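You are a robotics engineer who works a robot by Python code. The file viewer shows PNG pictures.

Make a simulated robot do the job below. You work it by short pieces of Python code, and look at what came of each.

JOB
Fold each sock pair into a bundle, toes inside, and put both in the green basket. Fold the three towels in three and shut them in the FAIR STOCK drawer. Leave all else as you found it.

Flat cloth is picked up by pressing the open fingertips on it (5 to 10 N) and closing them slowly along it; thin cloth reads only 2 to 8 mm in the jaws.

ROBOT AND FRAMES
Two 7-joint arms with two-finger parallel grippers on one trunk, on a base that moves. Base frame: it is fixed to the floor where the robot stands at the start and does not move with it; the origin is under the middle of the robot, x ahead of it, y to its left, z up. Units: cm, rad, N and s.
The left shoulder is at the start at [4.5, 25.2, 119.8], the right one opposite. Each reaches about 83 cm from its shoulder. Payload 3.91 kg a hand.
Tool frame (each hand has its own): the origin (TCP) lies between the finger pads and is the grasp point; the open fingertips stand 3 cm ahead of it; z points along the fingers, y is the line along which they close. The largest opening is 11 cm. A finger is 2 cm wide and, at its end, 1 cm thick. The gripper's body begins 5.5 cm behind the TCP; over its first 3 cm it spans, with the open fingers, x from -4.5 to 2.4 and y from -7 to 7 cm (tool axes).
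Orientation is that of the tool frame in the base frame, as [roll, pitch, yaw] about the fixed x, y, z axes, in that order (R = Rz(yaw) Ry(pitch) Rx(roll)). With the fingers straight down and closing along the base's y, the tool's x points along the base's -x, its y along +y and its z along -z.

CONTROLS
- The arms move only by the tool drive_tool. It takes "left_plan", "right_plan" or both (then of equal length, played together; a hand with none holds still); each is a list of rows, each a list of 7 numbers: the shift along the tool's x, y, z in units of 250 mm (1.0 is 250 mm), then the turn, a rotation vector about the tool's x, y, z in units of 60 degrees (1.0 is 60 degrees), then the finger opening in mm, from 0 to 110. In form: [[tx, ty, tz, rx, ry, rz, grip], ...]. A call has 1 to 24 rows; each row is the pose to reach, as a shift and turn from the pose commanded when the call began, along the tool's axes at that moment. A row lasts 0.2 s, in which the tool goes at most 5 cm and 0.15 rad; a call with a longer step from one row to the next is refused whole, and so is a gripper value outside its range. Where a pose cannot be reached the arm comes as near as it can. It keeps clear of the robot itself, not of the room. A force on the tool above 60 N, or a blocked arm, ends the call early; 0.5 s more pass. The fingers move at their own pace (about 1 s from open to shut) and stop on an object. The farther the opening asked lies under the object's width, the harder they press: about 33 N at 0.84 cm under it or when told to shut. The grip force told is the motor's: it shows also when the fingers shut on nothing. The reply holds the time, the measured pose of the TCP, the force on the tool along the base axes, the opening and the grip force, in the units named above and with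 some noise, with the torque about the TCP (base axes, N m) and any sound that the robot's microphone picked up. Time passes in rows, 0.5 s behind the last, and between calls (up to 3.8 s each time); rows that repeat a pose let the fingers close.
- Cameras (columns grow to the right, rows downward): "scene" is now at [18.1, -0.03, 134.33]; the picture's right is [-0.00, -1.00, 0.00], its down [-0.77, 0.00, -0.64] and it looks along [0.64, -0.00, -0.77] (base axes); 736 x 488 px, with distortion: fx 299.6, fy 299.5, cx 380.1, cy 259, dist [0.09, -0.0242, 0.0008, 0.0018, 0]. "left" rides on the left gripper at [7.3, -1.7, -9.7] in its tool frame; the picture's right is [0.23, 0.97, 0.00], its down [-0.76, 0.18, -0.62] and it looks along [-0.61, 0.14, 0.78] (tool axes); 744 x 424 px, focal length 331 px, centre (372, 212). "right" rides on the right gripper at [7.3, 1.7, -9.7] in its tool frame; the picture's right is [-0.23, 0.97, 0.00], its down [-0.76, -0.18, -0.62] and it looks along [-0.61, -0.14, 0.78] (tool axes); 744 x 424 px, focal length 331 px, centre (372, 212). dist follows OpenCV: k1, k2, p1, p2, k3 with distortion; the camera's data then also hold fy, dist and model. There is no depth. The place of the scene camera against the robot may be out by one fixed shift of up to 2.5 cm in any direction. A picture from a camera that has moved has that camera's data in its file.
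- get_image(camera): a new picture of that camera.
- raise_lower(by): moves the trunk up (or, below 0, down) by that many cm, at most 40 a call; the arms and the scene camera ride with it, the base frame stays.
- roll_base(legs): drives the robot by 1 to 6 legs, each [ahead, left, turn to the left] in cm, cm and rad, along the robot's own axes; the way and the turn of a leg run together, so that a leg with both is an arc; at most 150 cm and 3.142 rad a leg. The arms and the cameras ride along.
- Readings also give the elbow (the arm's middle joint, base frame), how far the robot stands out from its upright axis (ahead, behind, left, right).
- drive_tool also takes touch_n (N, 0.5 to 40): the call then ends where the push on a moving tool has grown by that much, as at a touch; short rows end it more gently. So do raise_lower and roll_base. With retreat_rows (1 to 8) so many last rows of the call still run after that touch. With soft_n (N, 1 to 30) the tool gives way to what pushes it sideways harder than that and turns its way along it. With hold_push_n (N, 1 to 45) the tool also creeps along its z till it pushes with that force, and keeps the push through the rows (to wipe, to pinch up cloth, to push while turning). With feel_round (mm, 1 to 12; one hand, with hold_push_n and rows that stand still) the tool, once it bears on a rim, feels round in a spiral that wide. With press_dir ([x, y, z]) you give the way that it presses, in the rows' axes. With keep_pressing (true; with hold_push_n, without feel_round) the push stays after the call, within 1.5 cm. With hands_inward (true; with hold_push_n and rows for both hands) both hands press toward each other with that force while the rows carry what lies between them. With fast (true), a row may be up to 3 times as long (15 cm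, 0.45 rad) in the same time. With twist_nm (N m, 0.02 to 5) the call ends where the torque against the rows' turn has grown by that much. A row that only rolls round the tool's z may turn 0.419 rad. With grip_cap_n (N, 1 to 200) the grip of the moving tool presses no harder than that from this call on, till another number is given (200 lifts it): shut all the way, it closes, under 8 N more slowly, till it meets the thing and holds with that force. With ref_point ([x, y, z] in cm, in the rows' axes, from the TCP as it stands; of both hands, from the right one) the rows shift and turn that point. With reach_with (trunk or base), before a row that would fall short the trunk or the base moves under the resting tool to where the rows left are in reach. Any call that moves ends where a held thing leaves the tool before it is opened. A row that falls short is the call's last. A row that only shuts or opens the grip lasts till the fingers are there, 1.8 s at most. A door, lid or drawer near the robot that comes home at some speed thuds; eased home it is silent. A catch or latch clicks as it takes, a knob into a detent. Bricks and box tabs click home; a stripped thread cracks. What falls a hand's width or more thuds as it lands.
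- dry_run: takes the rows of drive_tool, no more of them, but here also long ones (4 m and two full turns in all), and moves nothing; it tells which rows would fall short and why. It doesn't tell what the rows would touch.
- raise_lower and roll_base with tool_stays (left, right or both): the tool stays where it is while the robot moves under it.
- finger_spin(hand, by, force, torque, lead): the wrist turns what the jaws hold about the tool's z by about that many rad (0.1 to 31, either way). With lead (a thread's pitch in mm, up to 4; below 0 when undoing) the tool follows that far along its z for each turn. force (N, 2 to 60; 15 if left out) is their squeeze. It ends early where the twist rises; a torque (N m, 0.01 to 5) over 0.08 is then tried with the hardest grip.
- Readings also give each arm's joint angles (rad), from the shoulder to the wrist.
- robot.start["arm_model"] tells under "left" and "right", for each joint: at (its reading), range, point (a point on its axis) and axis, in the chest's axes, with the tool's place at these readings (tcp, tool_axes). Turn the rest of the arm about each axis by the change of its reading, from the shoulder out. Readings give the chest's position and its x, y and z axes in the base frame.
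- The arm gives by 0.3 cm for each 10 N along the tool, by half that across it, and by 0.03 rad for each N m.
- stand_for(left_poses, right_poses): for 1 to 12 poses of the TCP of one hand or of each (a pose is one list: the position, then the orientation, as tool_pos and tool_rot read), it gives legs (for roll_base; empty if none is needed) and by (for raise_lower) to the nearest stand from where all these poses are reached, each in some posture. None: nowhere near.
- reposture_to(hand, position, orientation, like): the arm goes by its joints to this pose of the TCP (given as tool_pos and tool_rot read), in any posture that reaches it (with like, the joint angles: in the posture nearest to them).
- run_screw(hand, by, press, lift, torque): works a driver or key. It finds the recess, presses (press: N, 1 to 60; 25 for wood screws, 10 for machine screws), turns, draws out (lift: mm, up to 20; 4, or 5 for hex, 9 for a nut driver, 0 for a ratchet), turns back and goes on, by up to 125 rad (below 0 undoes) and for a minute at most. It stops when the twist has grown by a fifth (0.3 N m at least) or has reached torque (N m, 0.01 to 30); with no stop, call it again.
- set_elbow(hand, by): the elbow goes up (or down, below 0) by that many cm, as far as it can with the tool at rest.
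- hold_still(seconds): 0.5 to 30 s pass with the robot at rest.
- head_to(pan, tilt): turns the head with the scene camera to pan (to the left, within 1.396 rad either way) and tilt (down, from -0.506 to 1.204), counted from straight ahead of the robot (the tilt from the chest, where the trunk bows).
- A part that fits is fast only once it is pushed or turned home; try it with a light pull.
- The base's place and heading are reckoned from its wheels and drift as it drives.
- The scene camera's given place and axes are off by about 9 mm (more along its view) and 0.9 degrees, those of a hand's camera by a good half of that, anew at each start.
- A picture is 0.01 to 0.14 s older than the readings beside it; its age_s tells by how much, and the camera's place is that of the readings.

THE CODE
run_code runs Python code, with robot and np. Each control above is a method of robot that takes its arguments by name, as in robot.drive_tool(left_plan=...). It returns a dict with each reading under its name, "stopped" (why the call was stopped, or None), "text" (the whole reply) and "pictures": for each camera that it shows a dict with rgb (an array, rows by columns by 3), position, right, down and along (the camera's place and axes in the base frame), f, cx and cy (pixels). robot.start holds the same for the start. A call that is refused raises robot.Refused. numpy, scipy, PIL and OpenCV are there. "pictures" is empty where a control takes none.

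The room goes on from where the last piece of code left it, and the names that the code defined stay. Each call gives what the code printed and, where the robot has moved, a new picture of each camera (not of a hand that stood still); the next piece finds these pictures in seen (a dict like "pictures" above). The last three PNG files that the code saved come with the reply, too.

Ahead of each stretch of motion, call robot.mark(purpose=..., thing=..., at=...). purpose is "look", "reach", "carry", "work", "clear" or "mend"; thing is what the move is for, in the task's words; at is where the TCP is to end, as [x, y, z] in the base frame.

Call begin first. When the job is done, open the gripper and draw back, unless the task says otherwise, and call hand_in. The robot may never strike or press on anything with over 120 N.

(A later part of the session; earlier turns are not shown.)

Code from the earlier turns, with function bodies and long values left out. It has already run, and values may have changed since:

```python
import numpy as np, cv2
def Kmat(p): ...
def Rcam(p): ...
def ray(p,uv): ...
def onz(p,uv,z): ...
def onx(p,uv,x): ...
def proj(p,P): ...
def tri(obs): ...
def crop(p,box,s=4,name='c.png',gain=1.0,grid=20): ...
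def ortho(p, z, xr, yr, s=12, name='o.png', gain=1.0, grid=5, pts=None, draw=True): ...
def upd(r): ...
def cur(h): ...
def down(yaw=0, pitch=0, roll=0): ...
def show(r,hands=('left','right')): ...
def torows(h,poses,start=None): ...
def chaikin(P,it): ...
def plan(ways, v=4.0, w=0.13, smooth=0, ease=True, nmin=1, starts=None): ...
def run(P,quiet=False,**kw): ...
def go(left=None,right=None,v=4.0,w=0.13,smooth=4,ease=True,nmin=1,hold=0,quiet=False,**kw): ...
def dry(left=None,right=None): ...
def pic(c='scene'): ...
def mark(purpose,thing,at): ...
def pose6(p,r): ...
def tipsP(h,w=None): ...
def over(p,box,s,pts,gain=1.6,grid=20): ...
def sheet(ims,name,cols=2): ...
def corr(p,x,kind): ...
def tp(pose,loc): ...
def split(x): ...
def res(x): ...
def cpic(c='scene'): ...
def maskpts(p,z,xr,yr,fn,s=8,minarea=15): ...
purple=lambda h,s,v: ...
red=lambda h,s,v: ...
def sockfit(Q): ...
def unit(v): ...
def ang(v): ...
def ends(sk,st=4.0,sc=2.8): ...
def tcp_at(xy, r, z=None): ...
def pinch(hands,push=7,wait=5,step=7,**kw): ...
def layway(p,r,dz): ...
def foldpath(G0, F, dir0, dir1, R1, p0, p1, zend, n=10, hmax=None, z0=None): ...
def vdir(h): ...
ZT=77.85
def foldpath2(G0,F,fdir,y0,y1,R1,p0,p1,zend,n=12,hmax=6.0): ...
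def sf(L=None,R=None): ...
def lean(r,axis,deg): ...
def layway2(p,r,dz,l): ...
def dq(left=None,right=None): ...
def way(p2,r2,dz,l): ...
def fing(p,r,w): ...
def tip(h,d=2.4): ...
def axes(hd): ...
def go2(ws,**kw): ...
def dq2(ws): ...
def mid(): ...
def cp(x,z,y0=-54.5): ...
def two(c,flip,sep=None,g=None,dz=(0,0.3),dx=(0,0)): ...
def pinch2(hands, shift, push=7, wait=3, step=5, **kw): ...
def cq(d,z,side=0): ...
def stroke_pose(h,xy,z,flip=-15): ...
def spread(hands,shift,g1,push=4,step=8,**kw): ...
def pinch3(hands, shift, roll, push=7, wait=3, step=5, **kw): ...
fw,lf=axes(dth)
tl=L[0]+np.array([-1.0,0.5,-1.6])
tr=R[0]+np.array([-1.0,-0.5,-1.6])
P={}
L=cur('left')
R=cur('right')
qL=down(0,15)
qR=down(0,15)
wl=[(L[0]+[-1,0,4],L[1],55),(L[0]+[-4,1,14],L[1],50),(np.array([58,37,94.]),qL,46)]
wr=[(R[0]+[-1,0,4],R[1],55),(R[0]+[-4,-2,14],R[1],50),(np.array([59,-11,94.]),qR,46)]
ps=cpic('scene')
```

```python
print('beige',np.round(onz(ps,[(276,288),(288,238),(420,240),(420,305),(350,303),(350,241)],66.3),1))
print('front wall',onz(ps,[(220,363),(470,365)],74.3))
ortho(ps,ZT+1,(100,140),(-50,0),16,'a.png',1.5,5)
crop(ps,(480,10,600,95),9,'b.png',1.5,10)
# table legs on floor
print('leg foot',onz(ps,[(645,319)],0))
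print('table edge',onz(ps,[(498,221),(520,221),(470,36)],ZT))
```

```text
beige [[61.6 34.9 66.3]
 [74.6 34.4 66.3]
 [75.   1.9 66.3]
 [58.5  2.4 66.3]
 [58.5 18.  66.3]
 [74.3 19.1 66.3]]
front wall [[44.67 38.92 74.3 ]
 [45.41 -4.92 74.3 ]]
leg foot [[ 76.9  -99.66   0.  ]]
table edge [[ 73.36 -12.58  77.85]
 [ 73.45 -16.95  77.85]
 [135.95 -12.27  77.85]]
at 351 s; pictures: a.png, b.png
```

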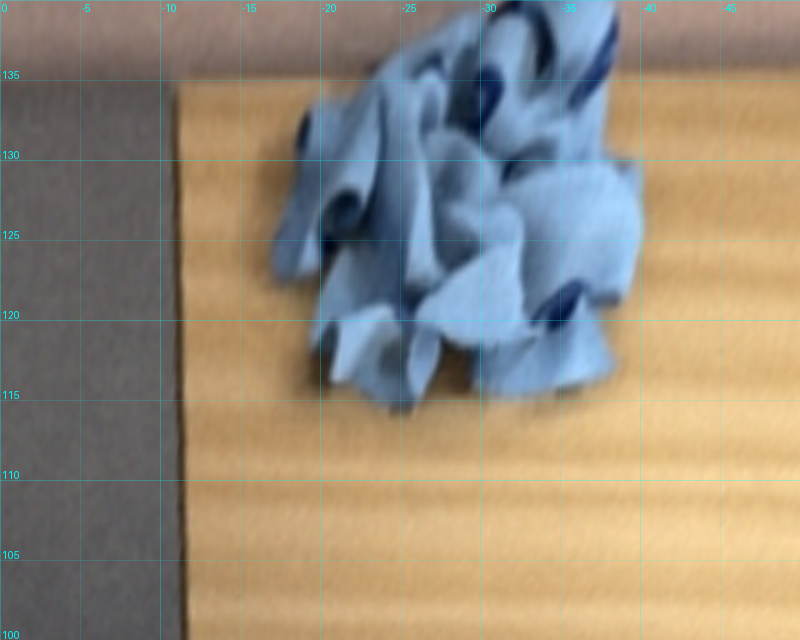

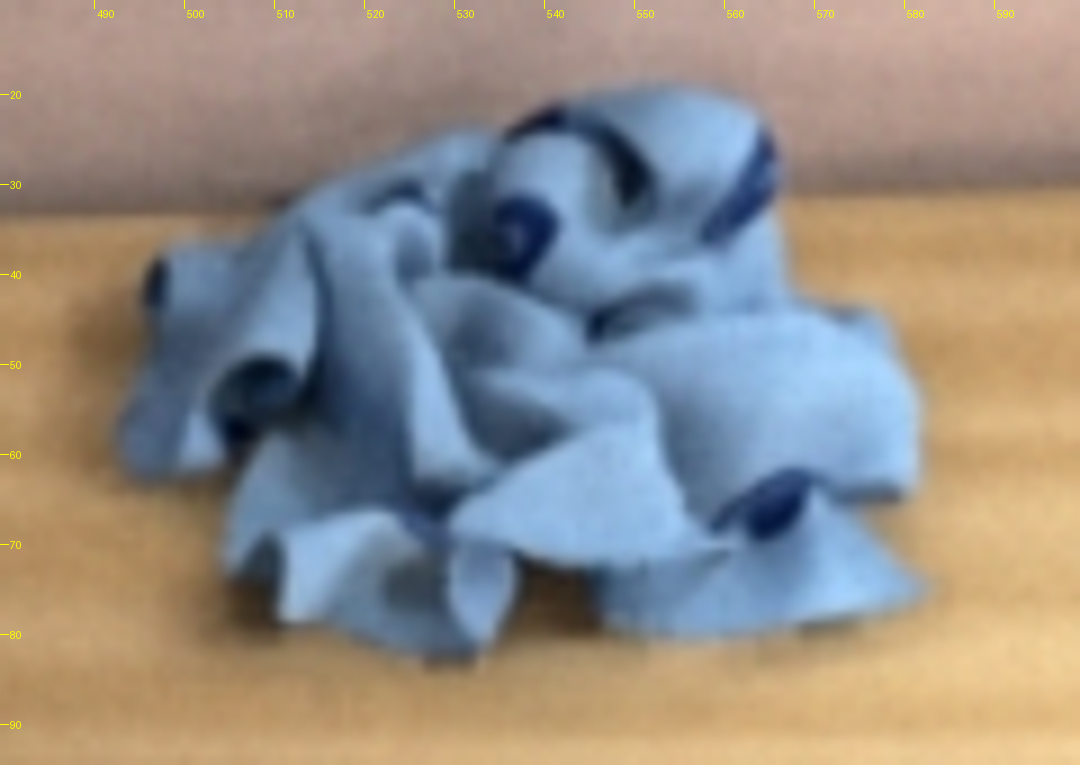

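```python
mark('reach','blue towel',[95,-43,94])
r=upd(robot.roll_base(legs=[[1,-47,0],[34.5,-14,0.09]])); show(r)
ps=cpic('scene')
ortho(ps,ZT+1,(100,140),(-50,0),16,'a.png',1.3,5)
```

```text
t 357.5 stopped: None base [57.0, -46.11, 0.106] chest [59.5, -45.7, 120.85]
  left [91.82, -17.6, 93.85] z [ 0.25  0.02 -0.97] y [-0.08  1.    0.  ] F [0.1, -0.1, 0.0] w 4.56 g 0.0 elb [71.78, 8.8, 110.48]
  right [96.7, -65.51, 93.93] z [ 0.26  0.02 -0.97] y [-0.08  1.   -0.  ] F [0.7, 0.3, 0.1] w 4.56 g 0.1 elb [85.39, -95.8, 116.01]
at 358 s; pictures: scene, right, left, a.png
```

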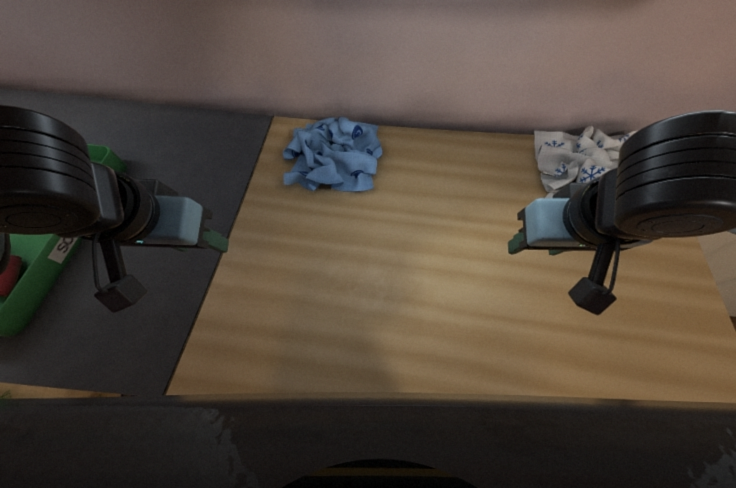

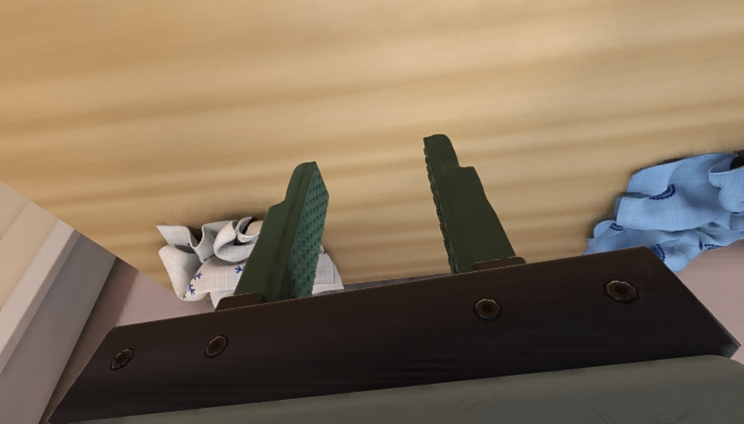

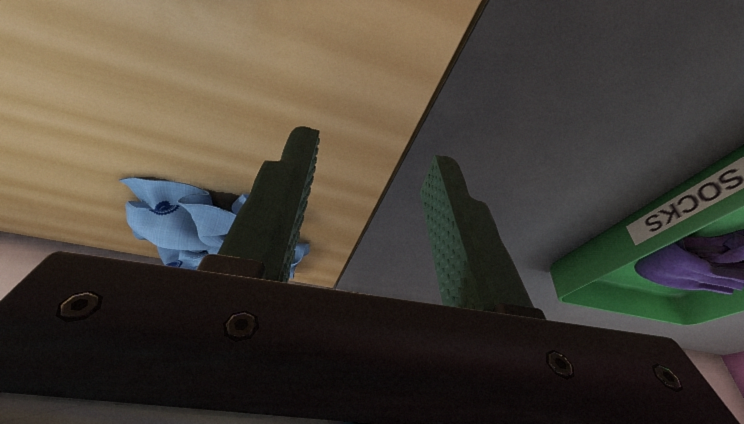

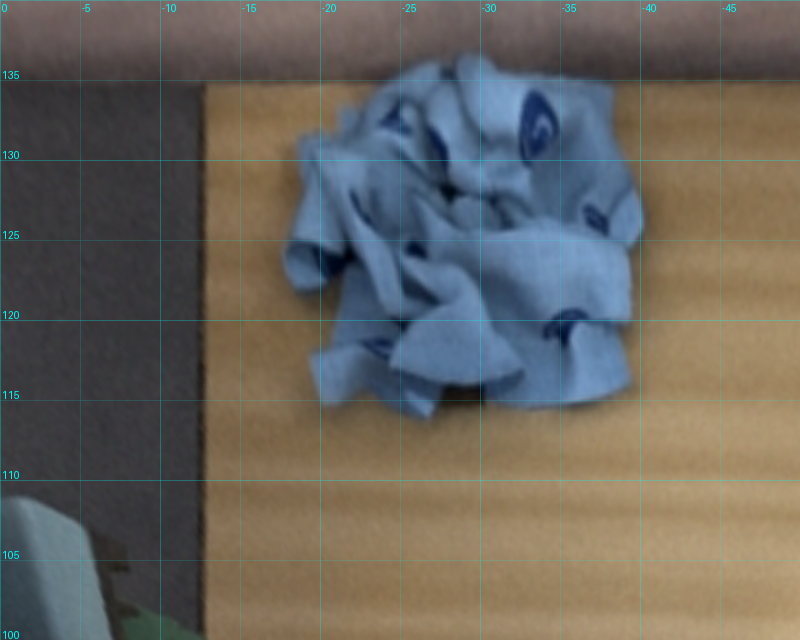

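```python
ps_old=ps
pl=cpic('left');pr=cpic('right')
sheet([crop(ps,(275,110,395,200),6,'t.bmp',1.5,10),crop(pl,(110,160,260,272),5,'t.bmp',1.5,10),crop(pr,(594,140,744,252),5,'t.bmp',1.3,10)],'a.png',2)
for yawL,yawR in((45,-45),(30,-30),(0,0)):
  for pit in (10,15,25):
    qL=lean(down(yawL+5),[0,1,0],-pit);qR=lean(down(yawR+5),[0,1,0],-pit)
    print(yawL,pit,dq([(tcp_at((118,-22.5),qL),qL)],[(tcp_at((118,-36.5),qR),qR)]))
print(down(45).as_matrix().round(2))
```

```text
45 10 OK
45 15 OK
45 25 OK
30 10 OK
30 15 OK
30 25 OK
0 10 OK
0 15 OK
0 25 OK
[[-0.71 -0.71  0.  ]
 [-0.71  0.71  0.  ]
 [-0.    0.   -1.  ]]
at 358 s; pictures: scene, a.png
```

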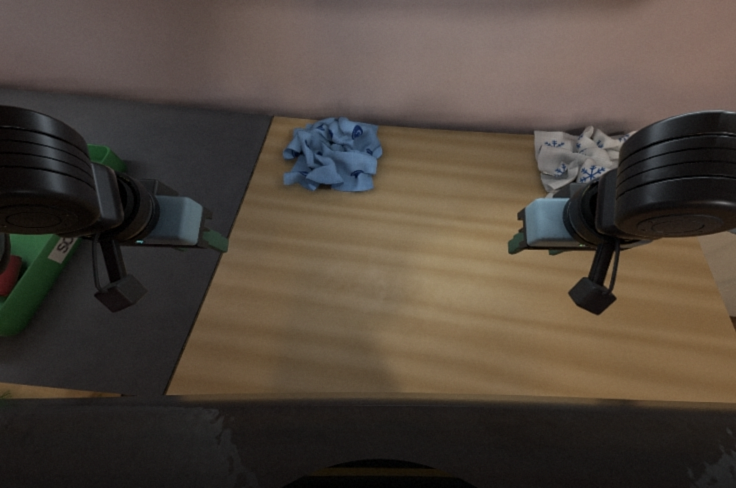

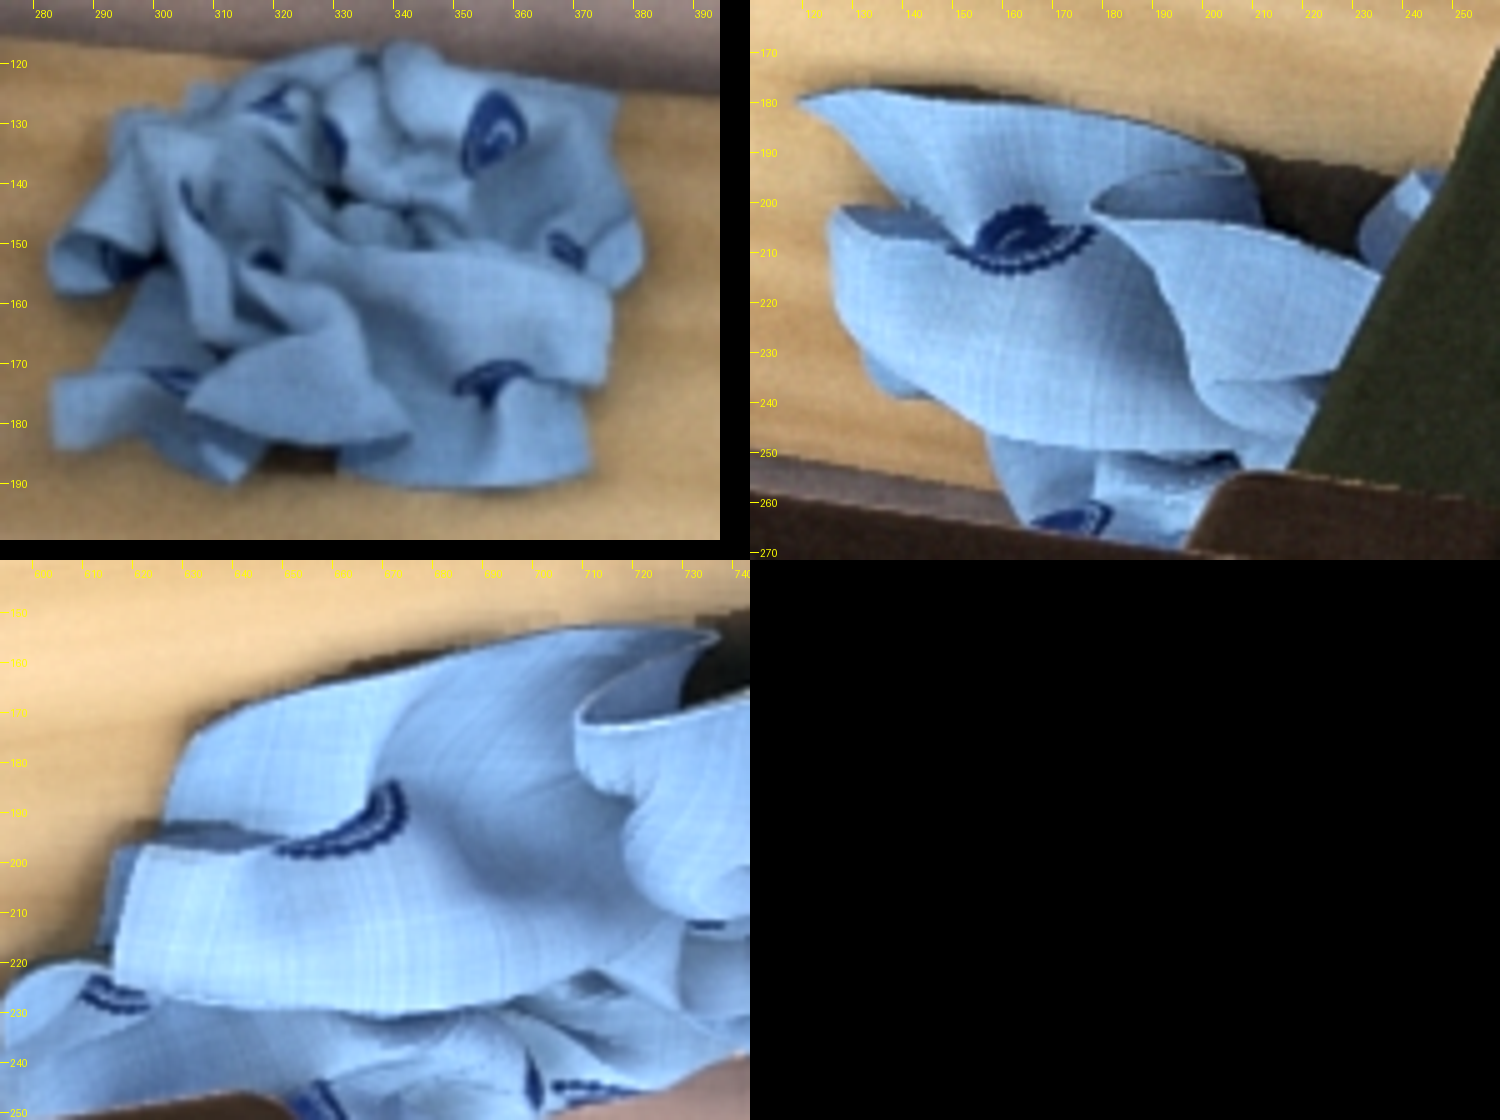

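```python
print('R',tri([(ps,(373,187)),(pl,(119,179.5)),(pr,(632,174))]))
print('R2',tri([(pl,(119,179.5)),(pr,(632,174))]))
for z in (78,79,80,81,82): print(z,onz(ps,[(283,184),(283,173)],z).round(1).tolist(),onz(ps_old,[(511,78),(510,69)],z).round(1).tolist())
qL=down(-40,15);qR=down(42,15)
pL=np.array([112.5,-17.5,87.]);pR=np.array([112.5,-40.5,87.])
L=cur('left');R=cur('right')
wl=[(pL,qL,46)];wr=[(pR,qR,46)]
print(dq(wl,wr))
print('grasp',dq([(tcp_at((118,-22.5),qL),qL)],[(tcp_at((117.5,-36.5),qR),qR)]))
```

```text
R (array([116.66, -39.32,  78.3 ]), [0.02580484807904177, 0.15162316906406526, 0.16110864005453])
R2 (array([116.67, -39.3 ,  78.3 ]), [0.15574694212828344, 0.1557469421283114])
78 [[115.4, -19.6, 78.0], [118.4, -18.8, 78.0]] [[155.8, -71.0, 78.0], [159.3, -70.9, 78.0]]
79 [[114.6, -20.1, 79.0], [117.6, -19.3, 79.0]] [[154.2, -70.5, 79.0], [157.7, -70.5, 79.0]]
80 [[113.8, -20.6, 80.0], [116.7, -19.8, 80.0]] [[152.7, -70.0, 80.0], [156.1, -70.0, 80.0]]
81 [[113.0, -21.1, 81.0], [115.9, -20.4, 81.0]] [[151.1, -69.6, 81.0], [154.5, -69.5, 81.0]]
82 [[112.2, -21.5, 82.0], [115.0, -20.9, 82.0]] [[149.6, -69.1, 82.0], [152.9, -69.0, 82.0]]
OK
grasp OK
at 358 s; pictures: scene
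```

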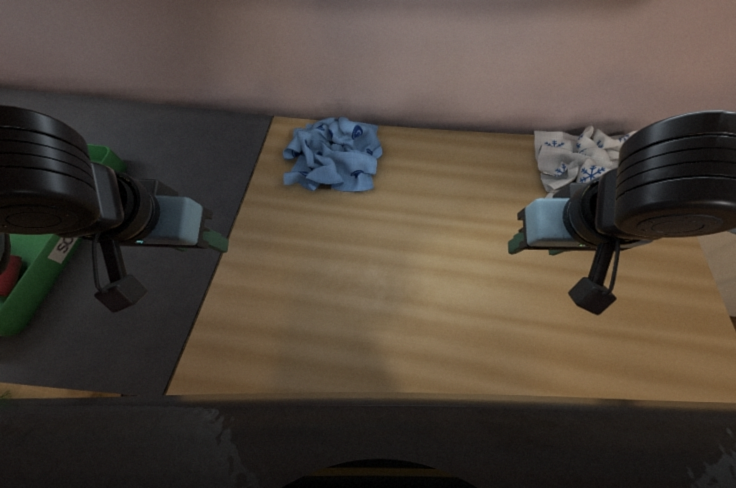

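```python
wl=[(np.array([101,-17.5,89.5]),down(-20,15),46),(pL,qL,46)];wr=[(np.array([104,-53,89.5]),down(24,15),46),(pR,qR,46)]
mark('reach','blue towel corners',(pL+pR)/2)
ps0=ps;pl0=pl;pr0=pr
r=go(left=wl,right=wr)
ps=cpic('scene');pl=cpic('left');pr=cpic('right')
sheet([crop(pl,(170,60,570,300),3,'t.bmp',1.5,20),crop(pr,(170,60,570,300),3,'t.bmp',1.3,20)],'a.png',1)
```

```text
t 359.8 stopped: None base [57.03, -46.12, 0.106] chest [59.47, -45.7, 120.87]
  left [112.5, -17.44, 87.0] z [ 0.2  -0.17 -0.97] y [ 0.64  0.77 -0.  ] F [0.1, -0.1, -0.2] w 4.56 g 0.1 elb [81.8, 0.51, 108.2]
  right [112.49, -40.46, 87.06] z [ 0.19  0.17 -0.97] y [-0.67  0.75 -0.  ] F [0.5, 0.4, 0.3] w 4.56 g 0.1 elb [96.21, -71.21, 111.39]
  | left joints allow a turn about the tool's z of: [2.967, -4.014] | right joints allow a turn about the tool's z of: [3.142, -3.491]
at 360 s; pictures: scene, right, left, a.png
```

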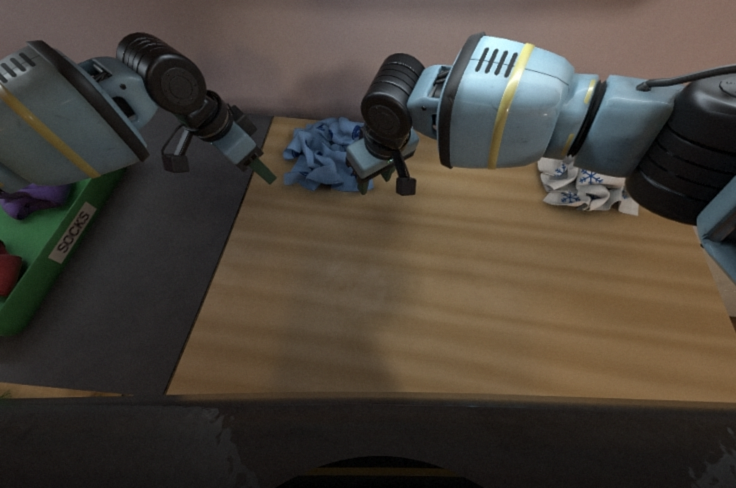

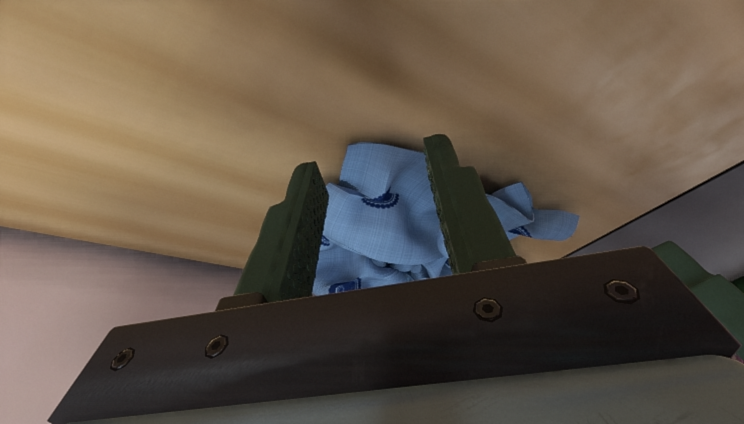

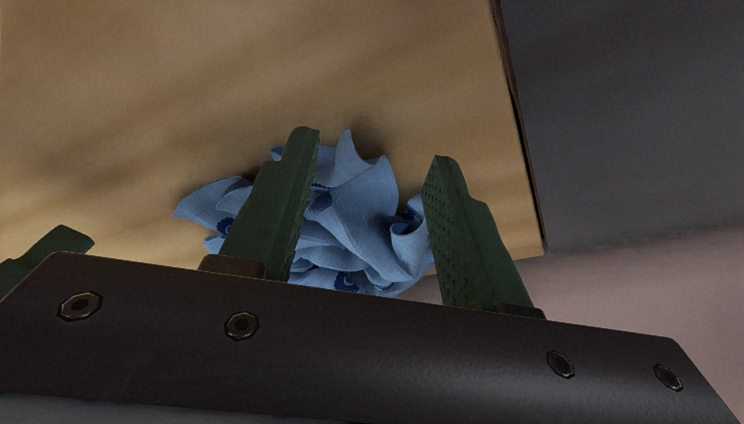

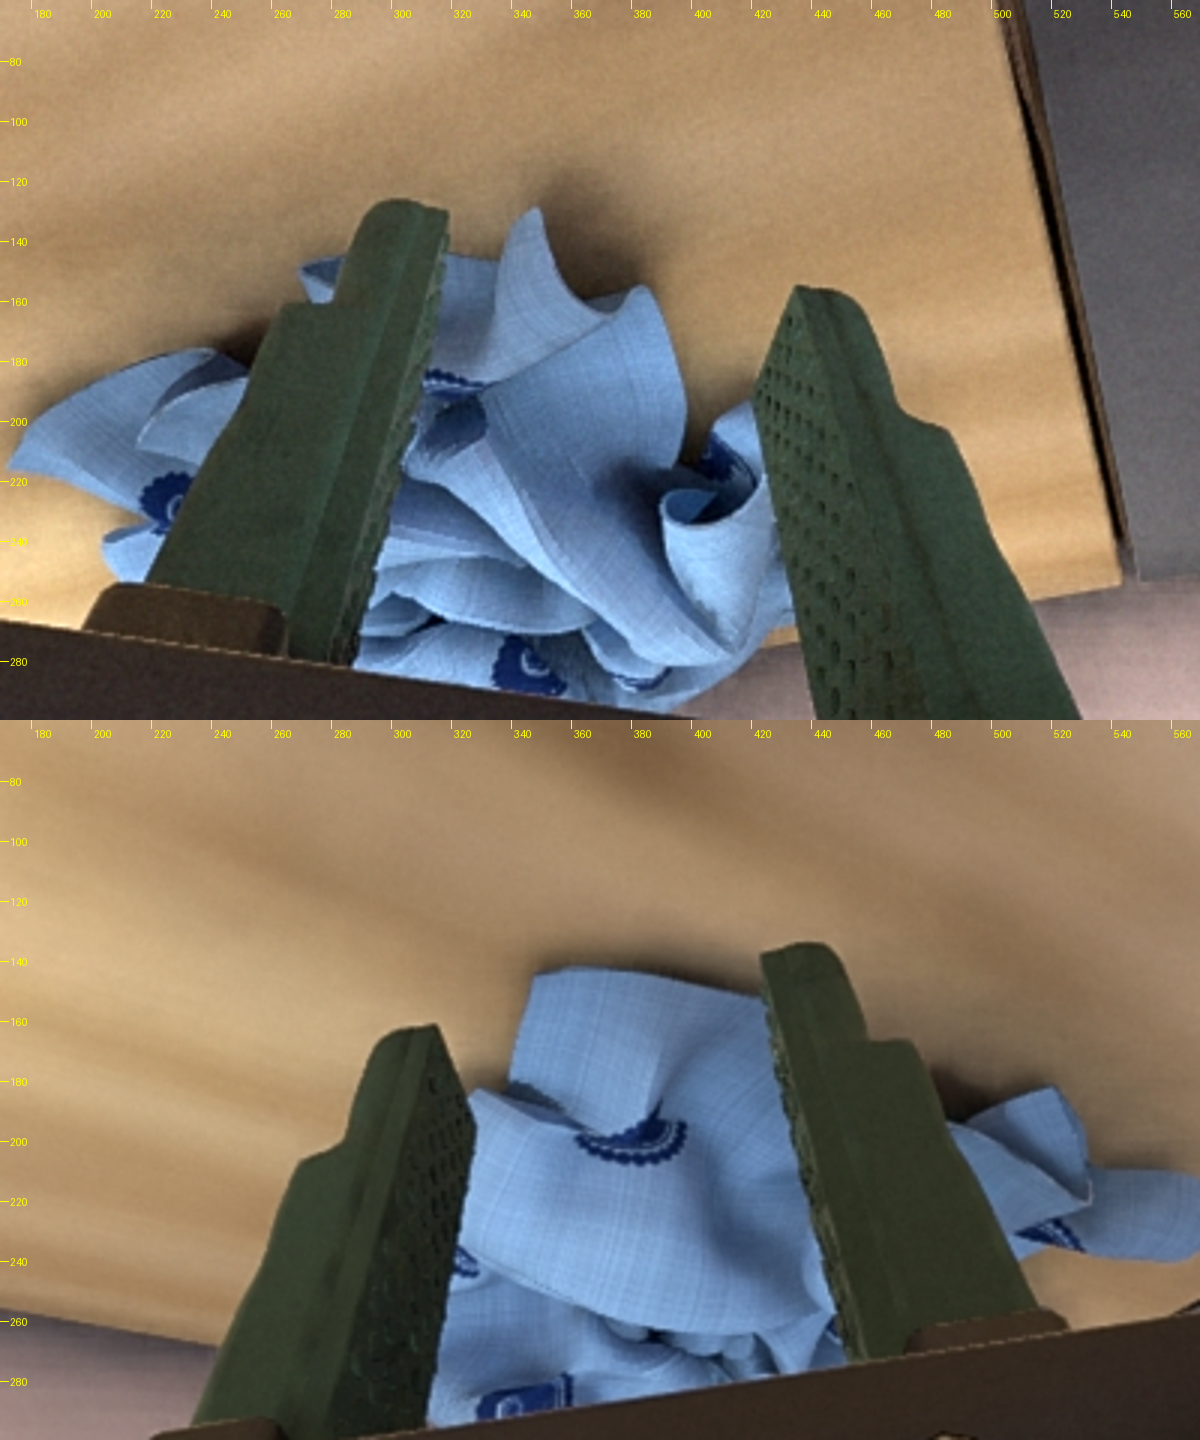

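```python
sheet([crop(pl,(290,110,430,230),7,'t.bmp',1.6,10),crop(pr,(470,165,610,285),7,'t.bmp',1.6,10),crop(pr,(310,120,450,240),7,'t.bmp',1.5,10),crop(pl,(150,150,290,270),7,'t.bmp',1.6,10)],'a.png',2)
print('Lcorner',tri([(pl,(349,128.5)),(pr,(578.5,215)),(ps,(283,184))]))
print('Lcorner',tri([(pl,(349,128.5)),(pr,(578.5,215))]))
print('Rcorner',tri([(pl,(171,216)),(pr,(347.5,144))]))
```

```text
Lcorner (array([114.19, -20.28,  79.69]), [0.1491084321677723, 0.24105242938685165, 0.11747207519359831])
Lcorner (array([114.21, -20.23,  79.74]), [0.189052417361862, 0.18905241736184306])
Rcorner (array([116.62, -39.35,  78.54]), [0.1314660707104354, 0.13146607071044641])
at 360 s; pictures: a.png
```

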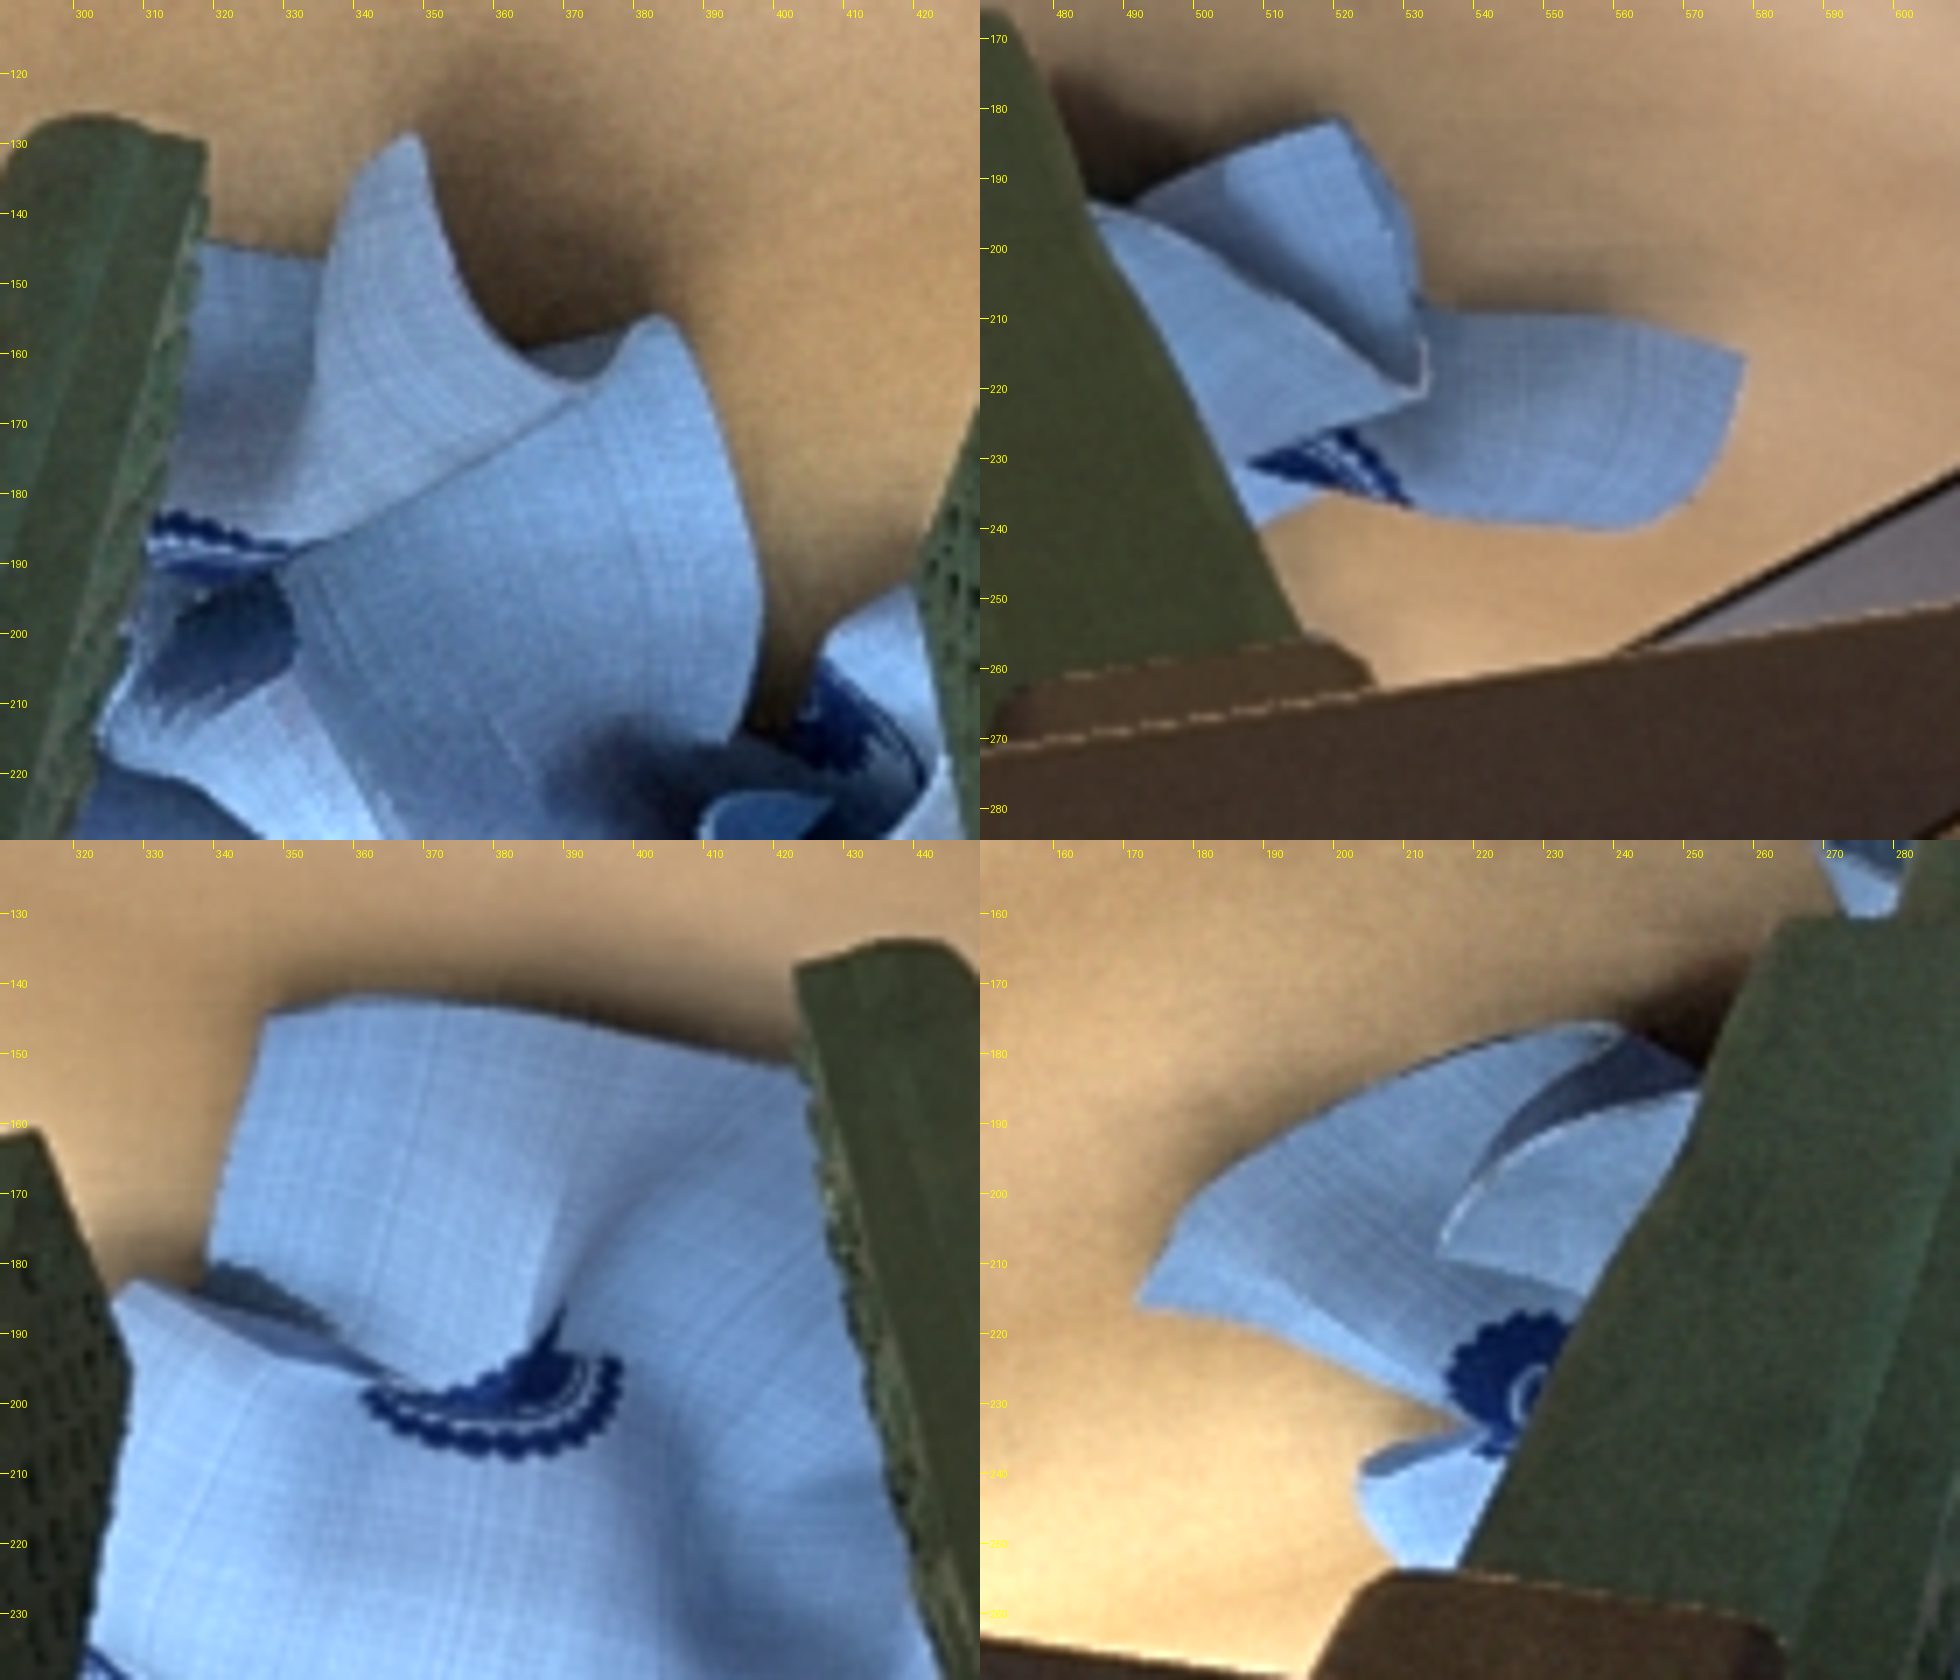

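```python
def match(pa,ptsa,pb,poly):
    poly=np.array(poly,float); d=np.concatenate([np.linspace(poly[i],poly[i+1],25) for i in range(len(poly)-1)])
    for a in ptsa:
        res=[tri([(pa,a),(pb,tuple(b))]) for b in d]; e=np.array([sum(x[1]) for x in res]); k=e.argmin()
        print(a,d[k].round(0),res[k][0].round(1),round(e[k],2))
print('left side edge'); match(pl,[(349,128.5),(352,142),(357,154),(365,161),(373,164),(378,158),(384,154.5)],pr,[(578.5,215),(576,226),(570,236),(561,240),(545,239)])
print('scene');match(pl,[(352,142),(357,154),(365,161),(373,164),(384,154.5)],ps,[(283,184),(283,173),(290,172),(300,171)])
print('left near hem'); match(pr,[(570,212),(560,209.5),(548,209),(535,209)],pl,[(349,128.5),(340,136),(336,150),(334,170)])
print('right near hem'); match(pr,[(347.5,144),(360,141),(380,143),(400,147),(420,151)],pl,[(171,216),(180,200),(200,187),(220,178),(238,175)])
print('right side edge'); match(pr,[(344,158),(339,178)],pl,[(171,216),(190,220),(210,228),(220,233)])
print(tri([(pr,(328,182)),(pl,(204,238))]), tri([(pr,(389,186)),(pl,(228,217))]))
```

```text
left side edge
(349, 128.5) [578. 215.] [114.2 -20.2  79.7] 0.38
(352, 142) [577. 220.] [114.6 -20.3  80.2] 0.01
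(357, 154) [575. 228.] [115.1 -20.2  80.6] 0.01
(365, 161) [572. 234.] [115.6 -20.   80.8] 0.0
(373, 164) [569. 236.] [116.  -19.7  80.8] 0.01
(378, 158) [571. 234.] [115.9 -19.4  80.5] 0.01
(384, 154.5) [572. 234.] [116.  -19.   80.3] 0.01
scene
(352, 142) [283. 181.] [114.7 -20.3  80. ] 0.02
(357, 154) [283. 177.] [115.3 -20.3  80.4] 0.03
(365, 161) [283. 175.] [115.9 -20.2  80.4] 0.01
(373, 164) [283. 173.] [116.5 -20.   80.2] 0.04
(384, 154.5) [283. 175.] [116.9 -19.5  79.2] 0.01
left near hem
(570, 212) [339. 141.] [114.5 -21.1  79.8] 0.0
(560, 209.5) [338. 143.] [114.9 -21.5  79.3] 0.0
(548, 209) [336. 149.] [115.5 -22.   79. ] 0.0
(535, 209) [335. 156.] [116.2 -22.6  78.7] 0.02
right near hem
(347.5, 144) [171. 216.] [116.6 -39.4  78.5] 0.26
(360, 141) [172. 213.] [116.2 -38.7  78.5] 0.01
(380, 143) [176. 207.] [115.7 -37.6  78.6] 0.02
(400, 147) [178. 204.] [115.2 -36.5  79. ] 0.01
(420, 151) [181. 199.] [114.8 -35.3  79.2] 0.0
right side edge
(344, 158) [196. 222.] [118.4 -38.8  78. ] 0.01
(339, 178) [218. 232.] [120.4 -38.3  78. ] 0.0
(array([120.04, -39.2 ,  78.8 ]), [0.16460979296238346, 0.16460979296238382]) (array([118.83, -34.94,  78.49]), [0.20788915348957143, 0.2078891534895803])
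at 360 s; pictures: none, as the robot has not moved
```

```python
print('loop',tri([(pl,(215,208)),(ps0,(343,182)),(pr0,(709,171))]), tri([(pl0,(178,201)),(pr0,(709,171))]))
print('S', tri([(pl0,(208,192)),(pr0,(737,155))]))
print('fold', tri([(pl0,(127,201)),(pr0,(621,197))]), tri([(pl0,(150,209)),(pr0,(649,196))]))
qL=down(-38,15);qR=down(22,12)
cL=(116.7,-21.6);cR=(117.2,-36.3)
gL=tcp_at(cL,qL);gR=tcp_at(cR,qR)
def pads(p,r,w): return [p+r.apply([sx,sy*(w/2+t),3]) for sy in(-1,1) for sx in(-1,1) for t in(0,1)]
ims=[over(pl,(290,110,430,230),6,proj(pl,np.array(pads(gL,qL,4.6)))),over(pr,(310,120,450,240),6,proj(pr,np.array(pads(gR,qR,4.0)))),over(ps0,(275,150,385,200),7,proj(ps0,np.array(pads(gL,qL,4.6)+pads(gR,qR,4.0))))]
sheet(ims,'a.png',2)
print(dq([(gL,qL)],[(gR,qR)]))
def body(p,r): return np.array([p+r.apply([x,y,z]) for x in(-4.5,2.4) for y in(-7,7) for z in(-5.5,-8.5)])
print(body(gL,qL).round(1),body(gR,qR).round(1))
```

```text
loop (array([116.08, -32.91,  79.81]), [0.04198674330224364, 0.06742979925260426, 0.043923625186465844]) (array([116.12, -32.78,  79.7 ]), [0.08859883327439068, 0.0885988332743885])
S (array([115.21, -30.06,  78.59]), [0.2877438471000507, 0.28774384710003353])
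fold (array([120.02, -39.18,  78.75]), [0.20026656743310972, 0.20026656743310947]) (array([119.82, -36.5 ,  79.27]), [0.16761875880250265, 0.16761875880247937])
OK
[[114.1 -28.4  87.5]
 [113.5 -28.   90.4]
 [122.7 -17.4  87.5]
 [122.1 -16.9  90.4]
 [108.8 -24.3  85.7]
 [108.2 -23.9  88.6]
 [117.4 -13.3  85.7]
 [116.8 -12.8  88.6]] [[122.3 -41.8  87.3]
 [121.7 -42.   90.2]
 [117.  -28.8  87.3]
 [116.4 -29.1  90.2]
 [116.  -44.3  85.9]
 [115.4 -44.6  88.8]
 [110.8 -31.4  85.9]
 [110.2 -31.6  88.8]]
at 360 s; pictures: scene, a.png
```

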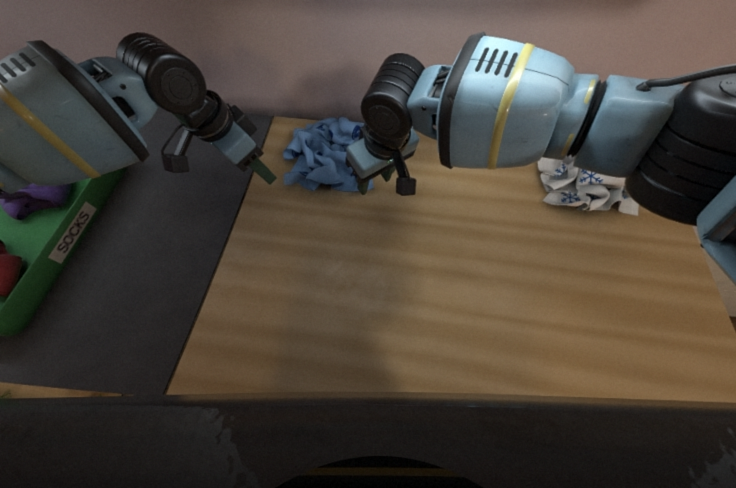

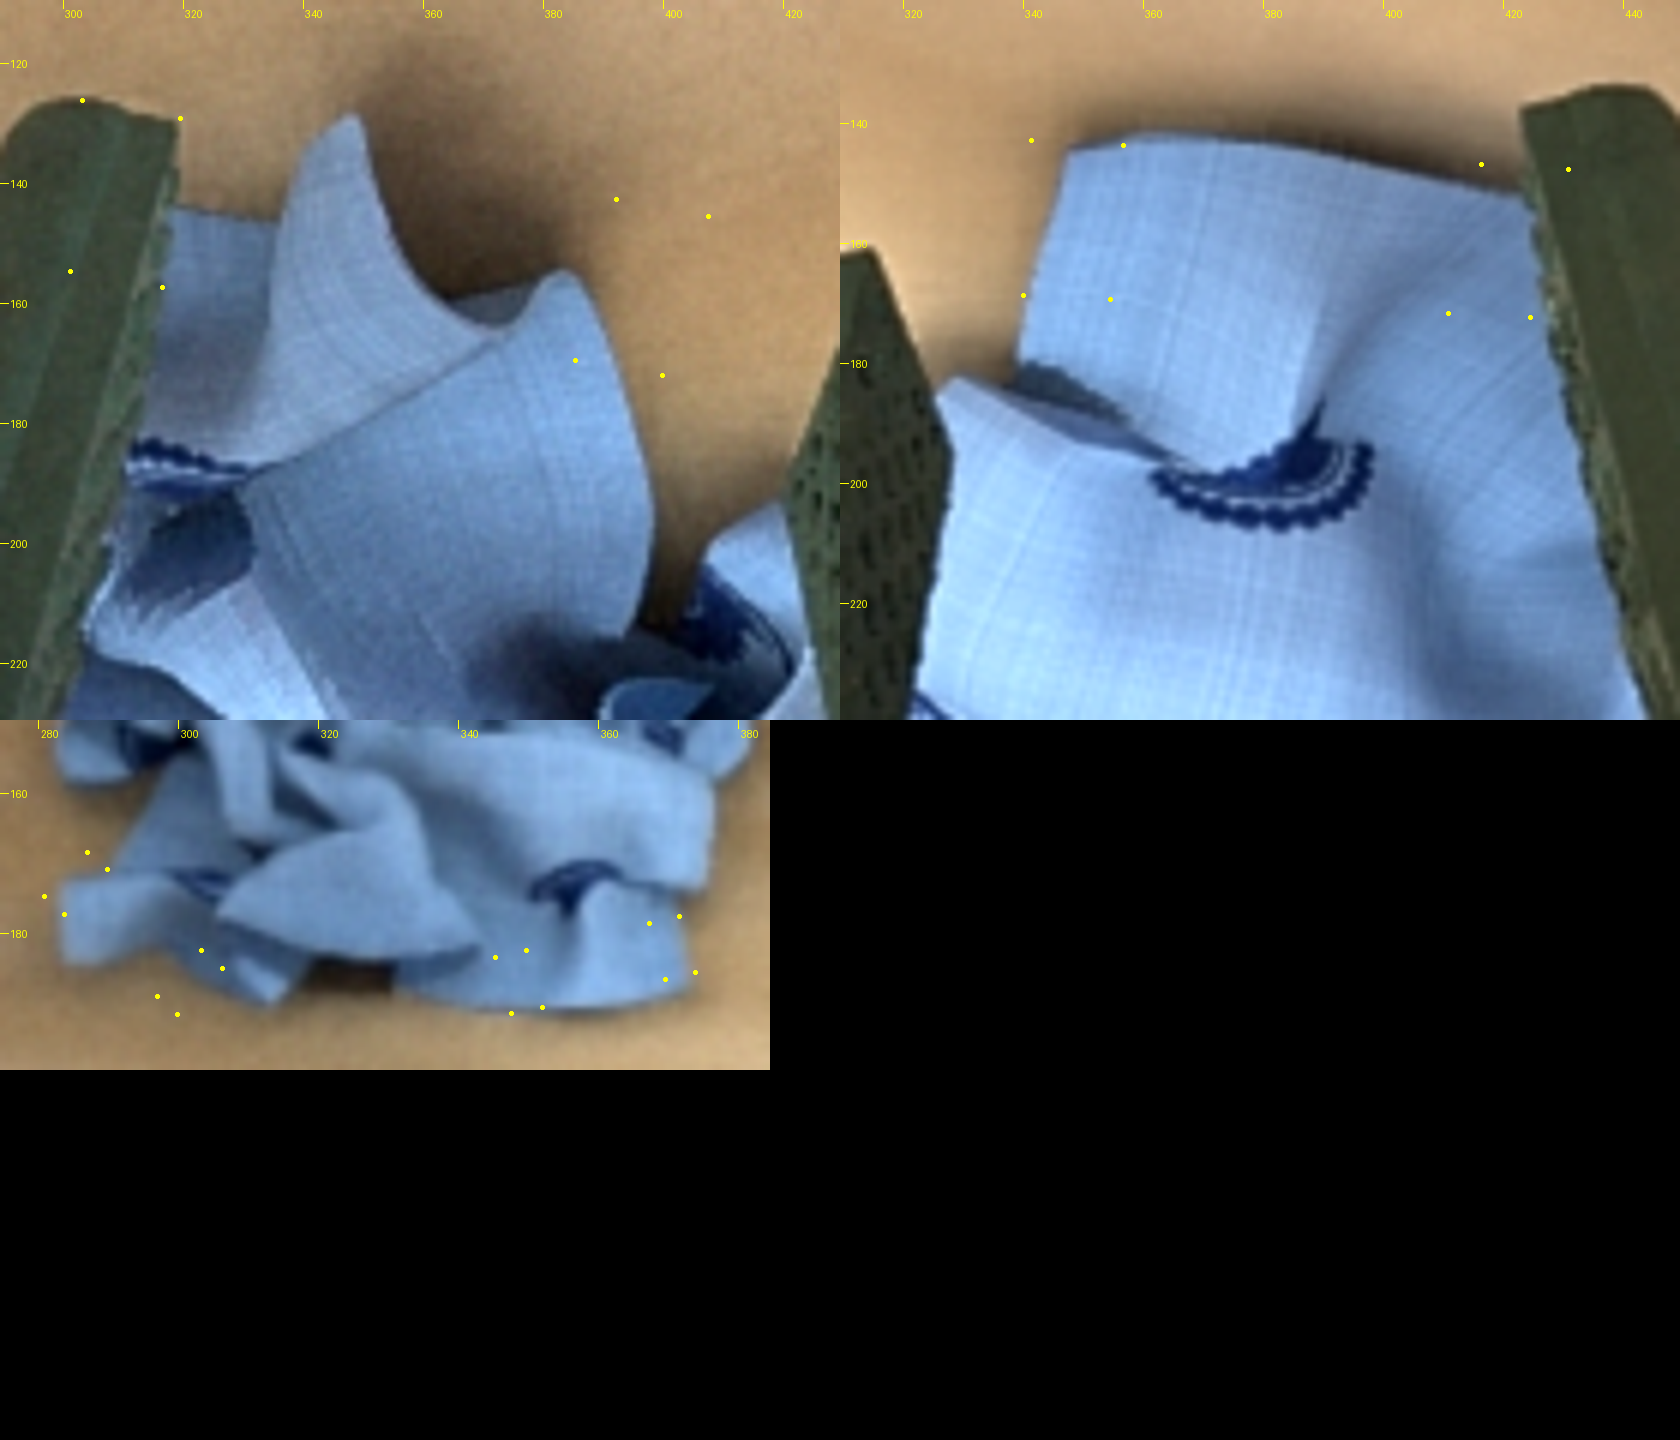

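```python
cL=(117.0,-21.8); gL=tcp_at(cL,qL,ZT+0.35)
mark('reach','blue towel left corner',gL)
r=go(left=[(gL+np.array([-0.8,0.6,3.5]),qL,46),(gL,qL,46)],v=2.5)
pl=cpic('left');crop(pl,(270,80,490,240),5,'a.png',1.6,20)
```

```text
t 361.2 stopped: None base [57.03, -46.12, 0.106] chest [59.48, -45.7, 120.87]
  left [116.38, -21.37, 81.36] z [ 0.21 -0.16 -0.97] y [ 0.62  0.79 -0.  ] F [0.2, 0.0, 0.0] w 4.56 g 0.0 elb [85.01, -5.71, 105.61]
  | left joints allow a turn about the tool's z of: [2.793, -3.316]
at 361 s; pictures: scene, left, a.png
```

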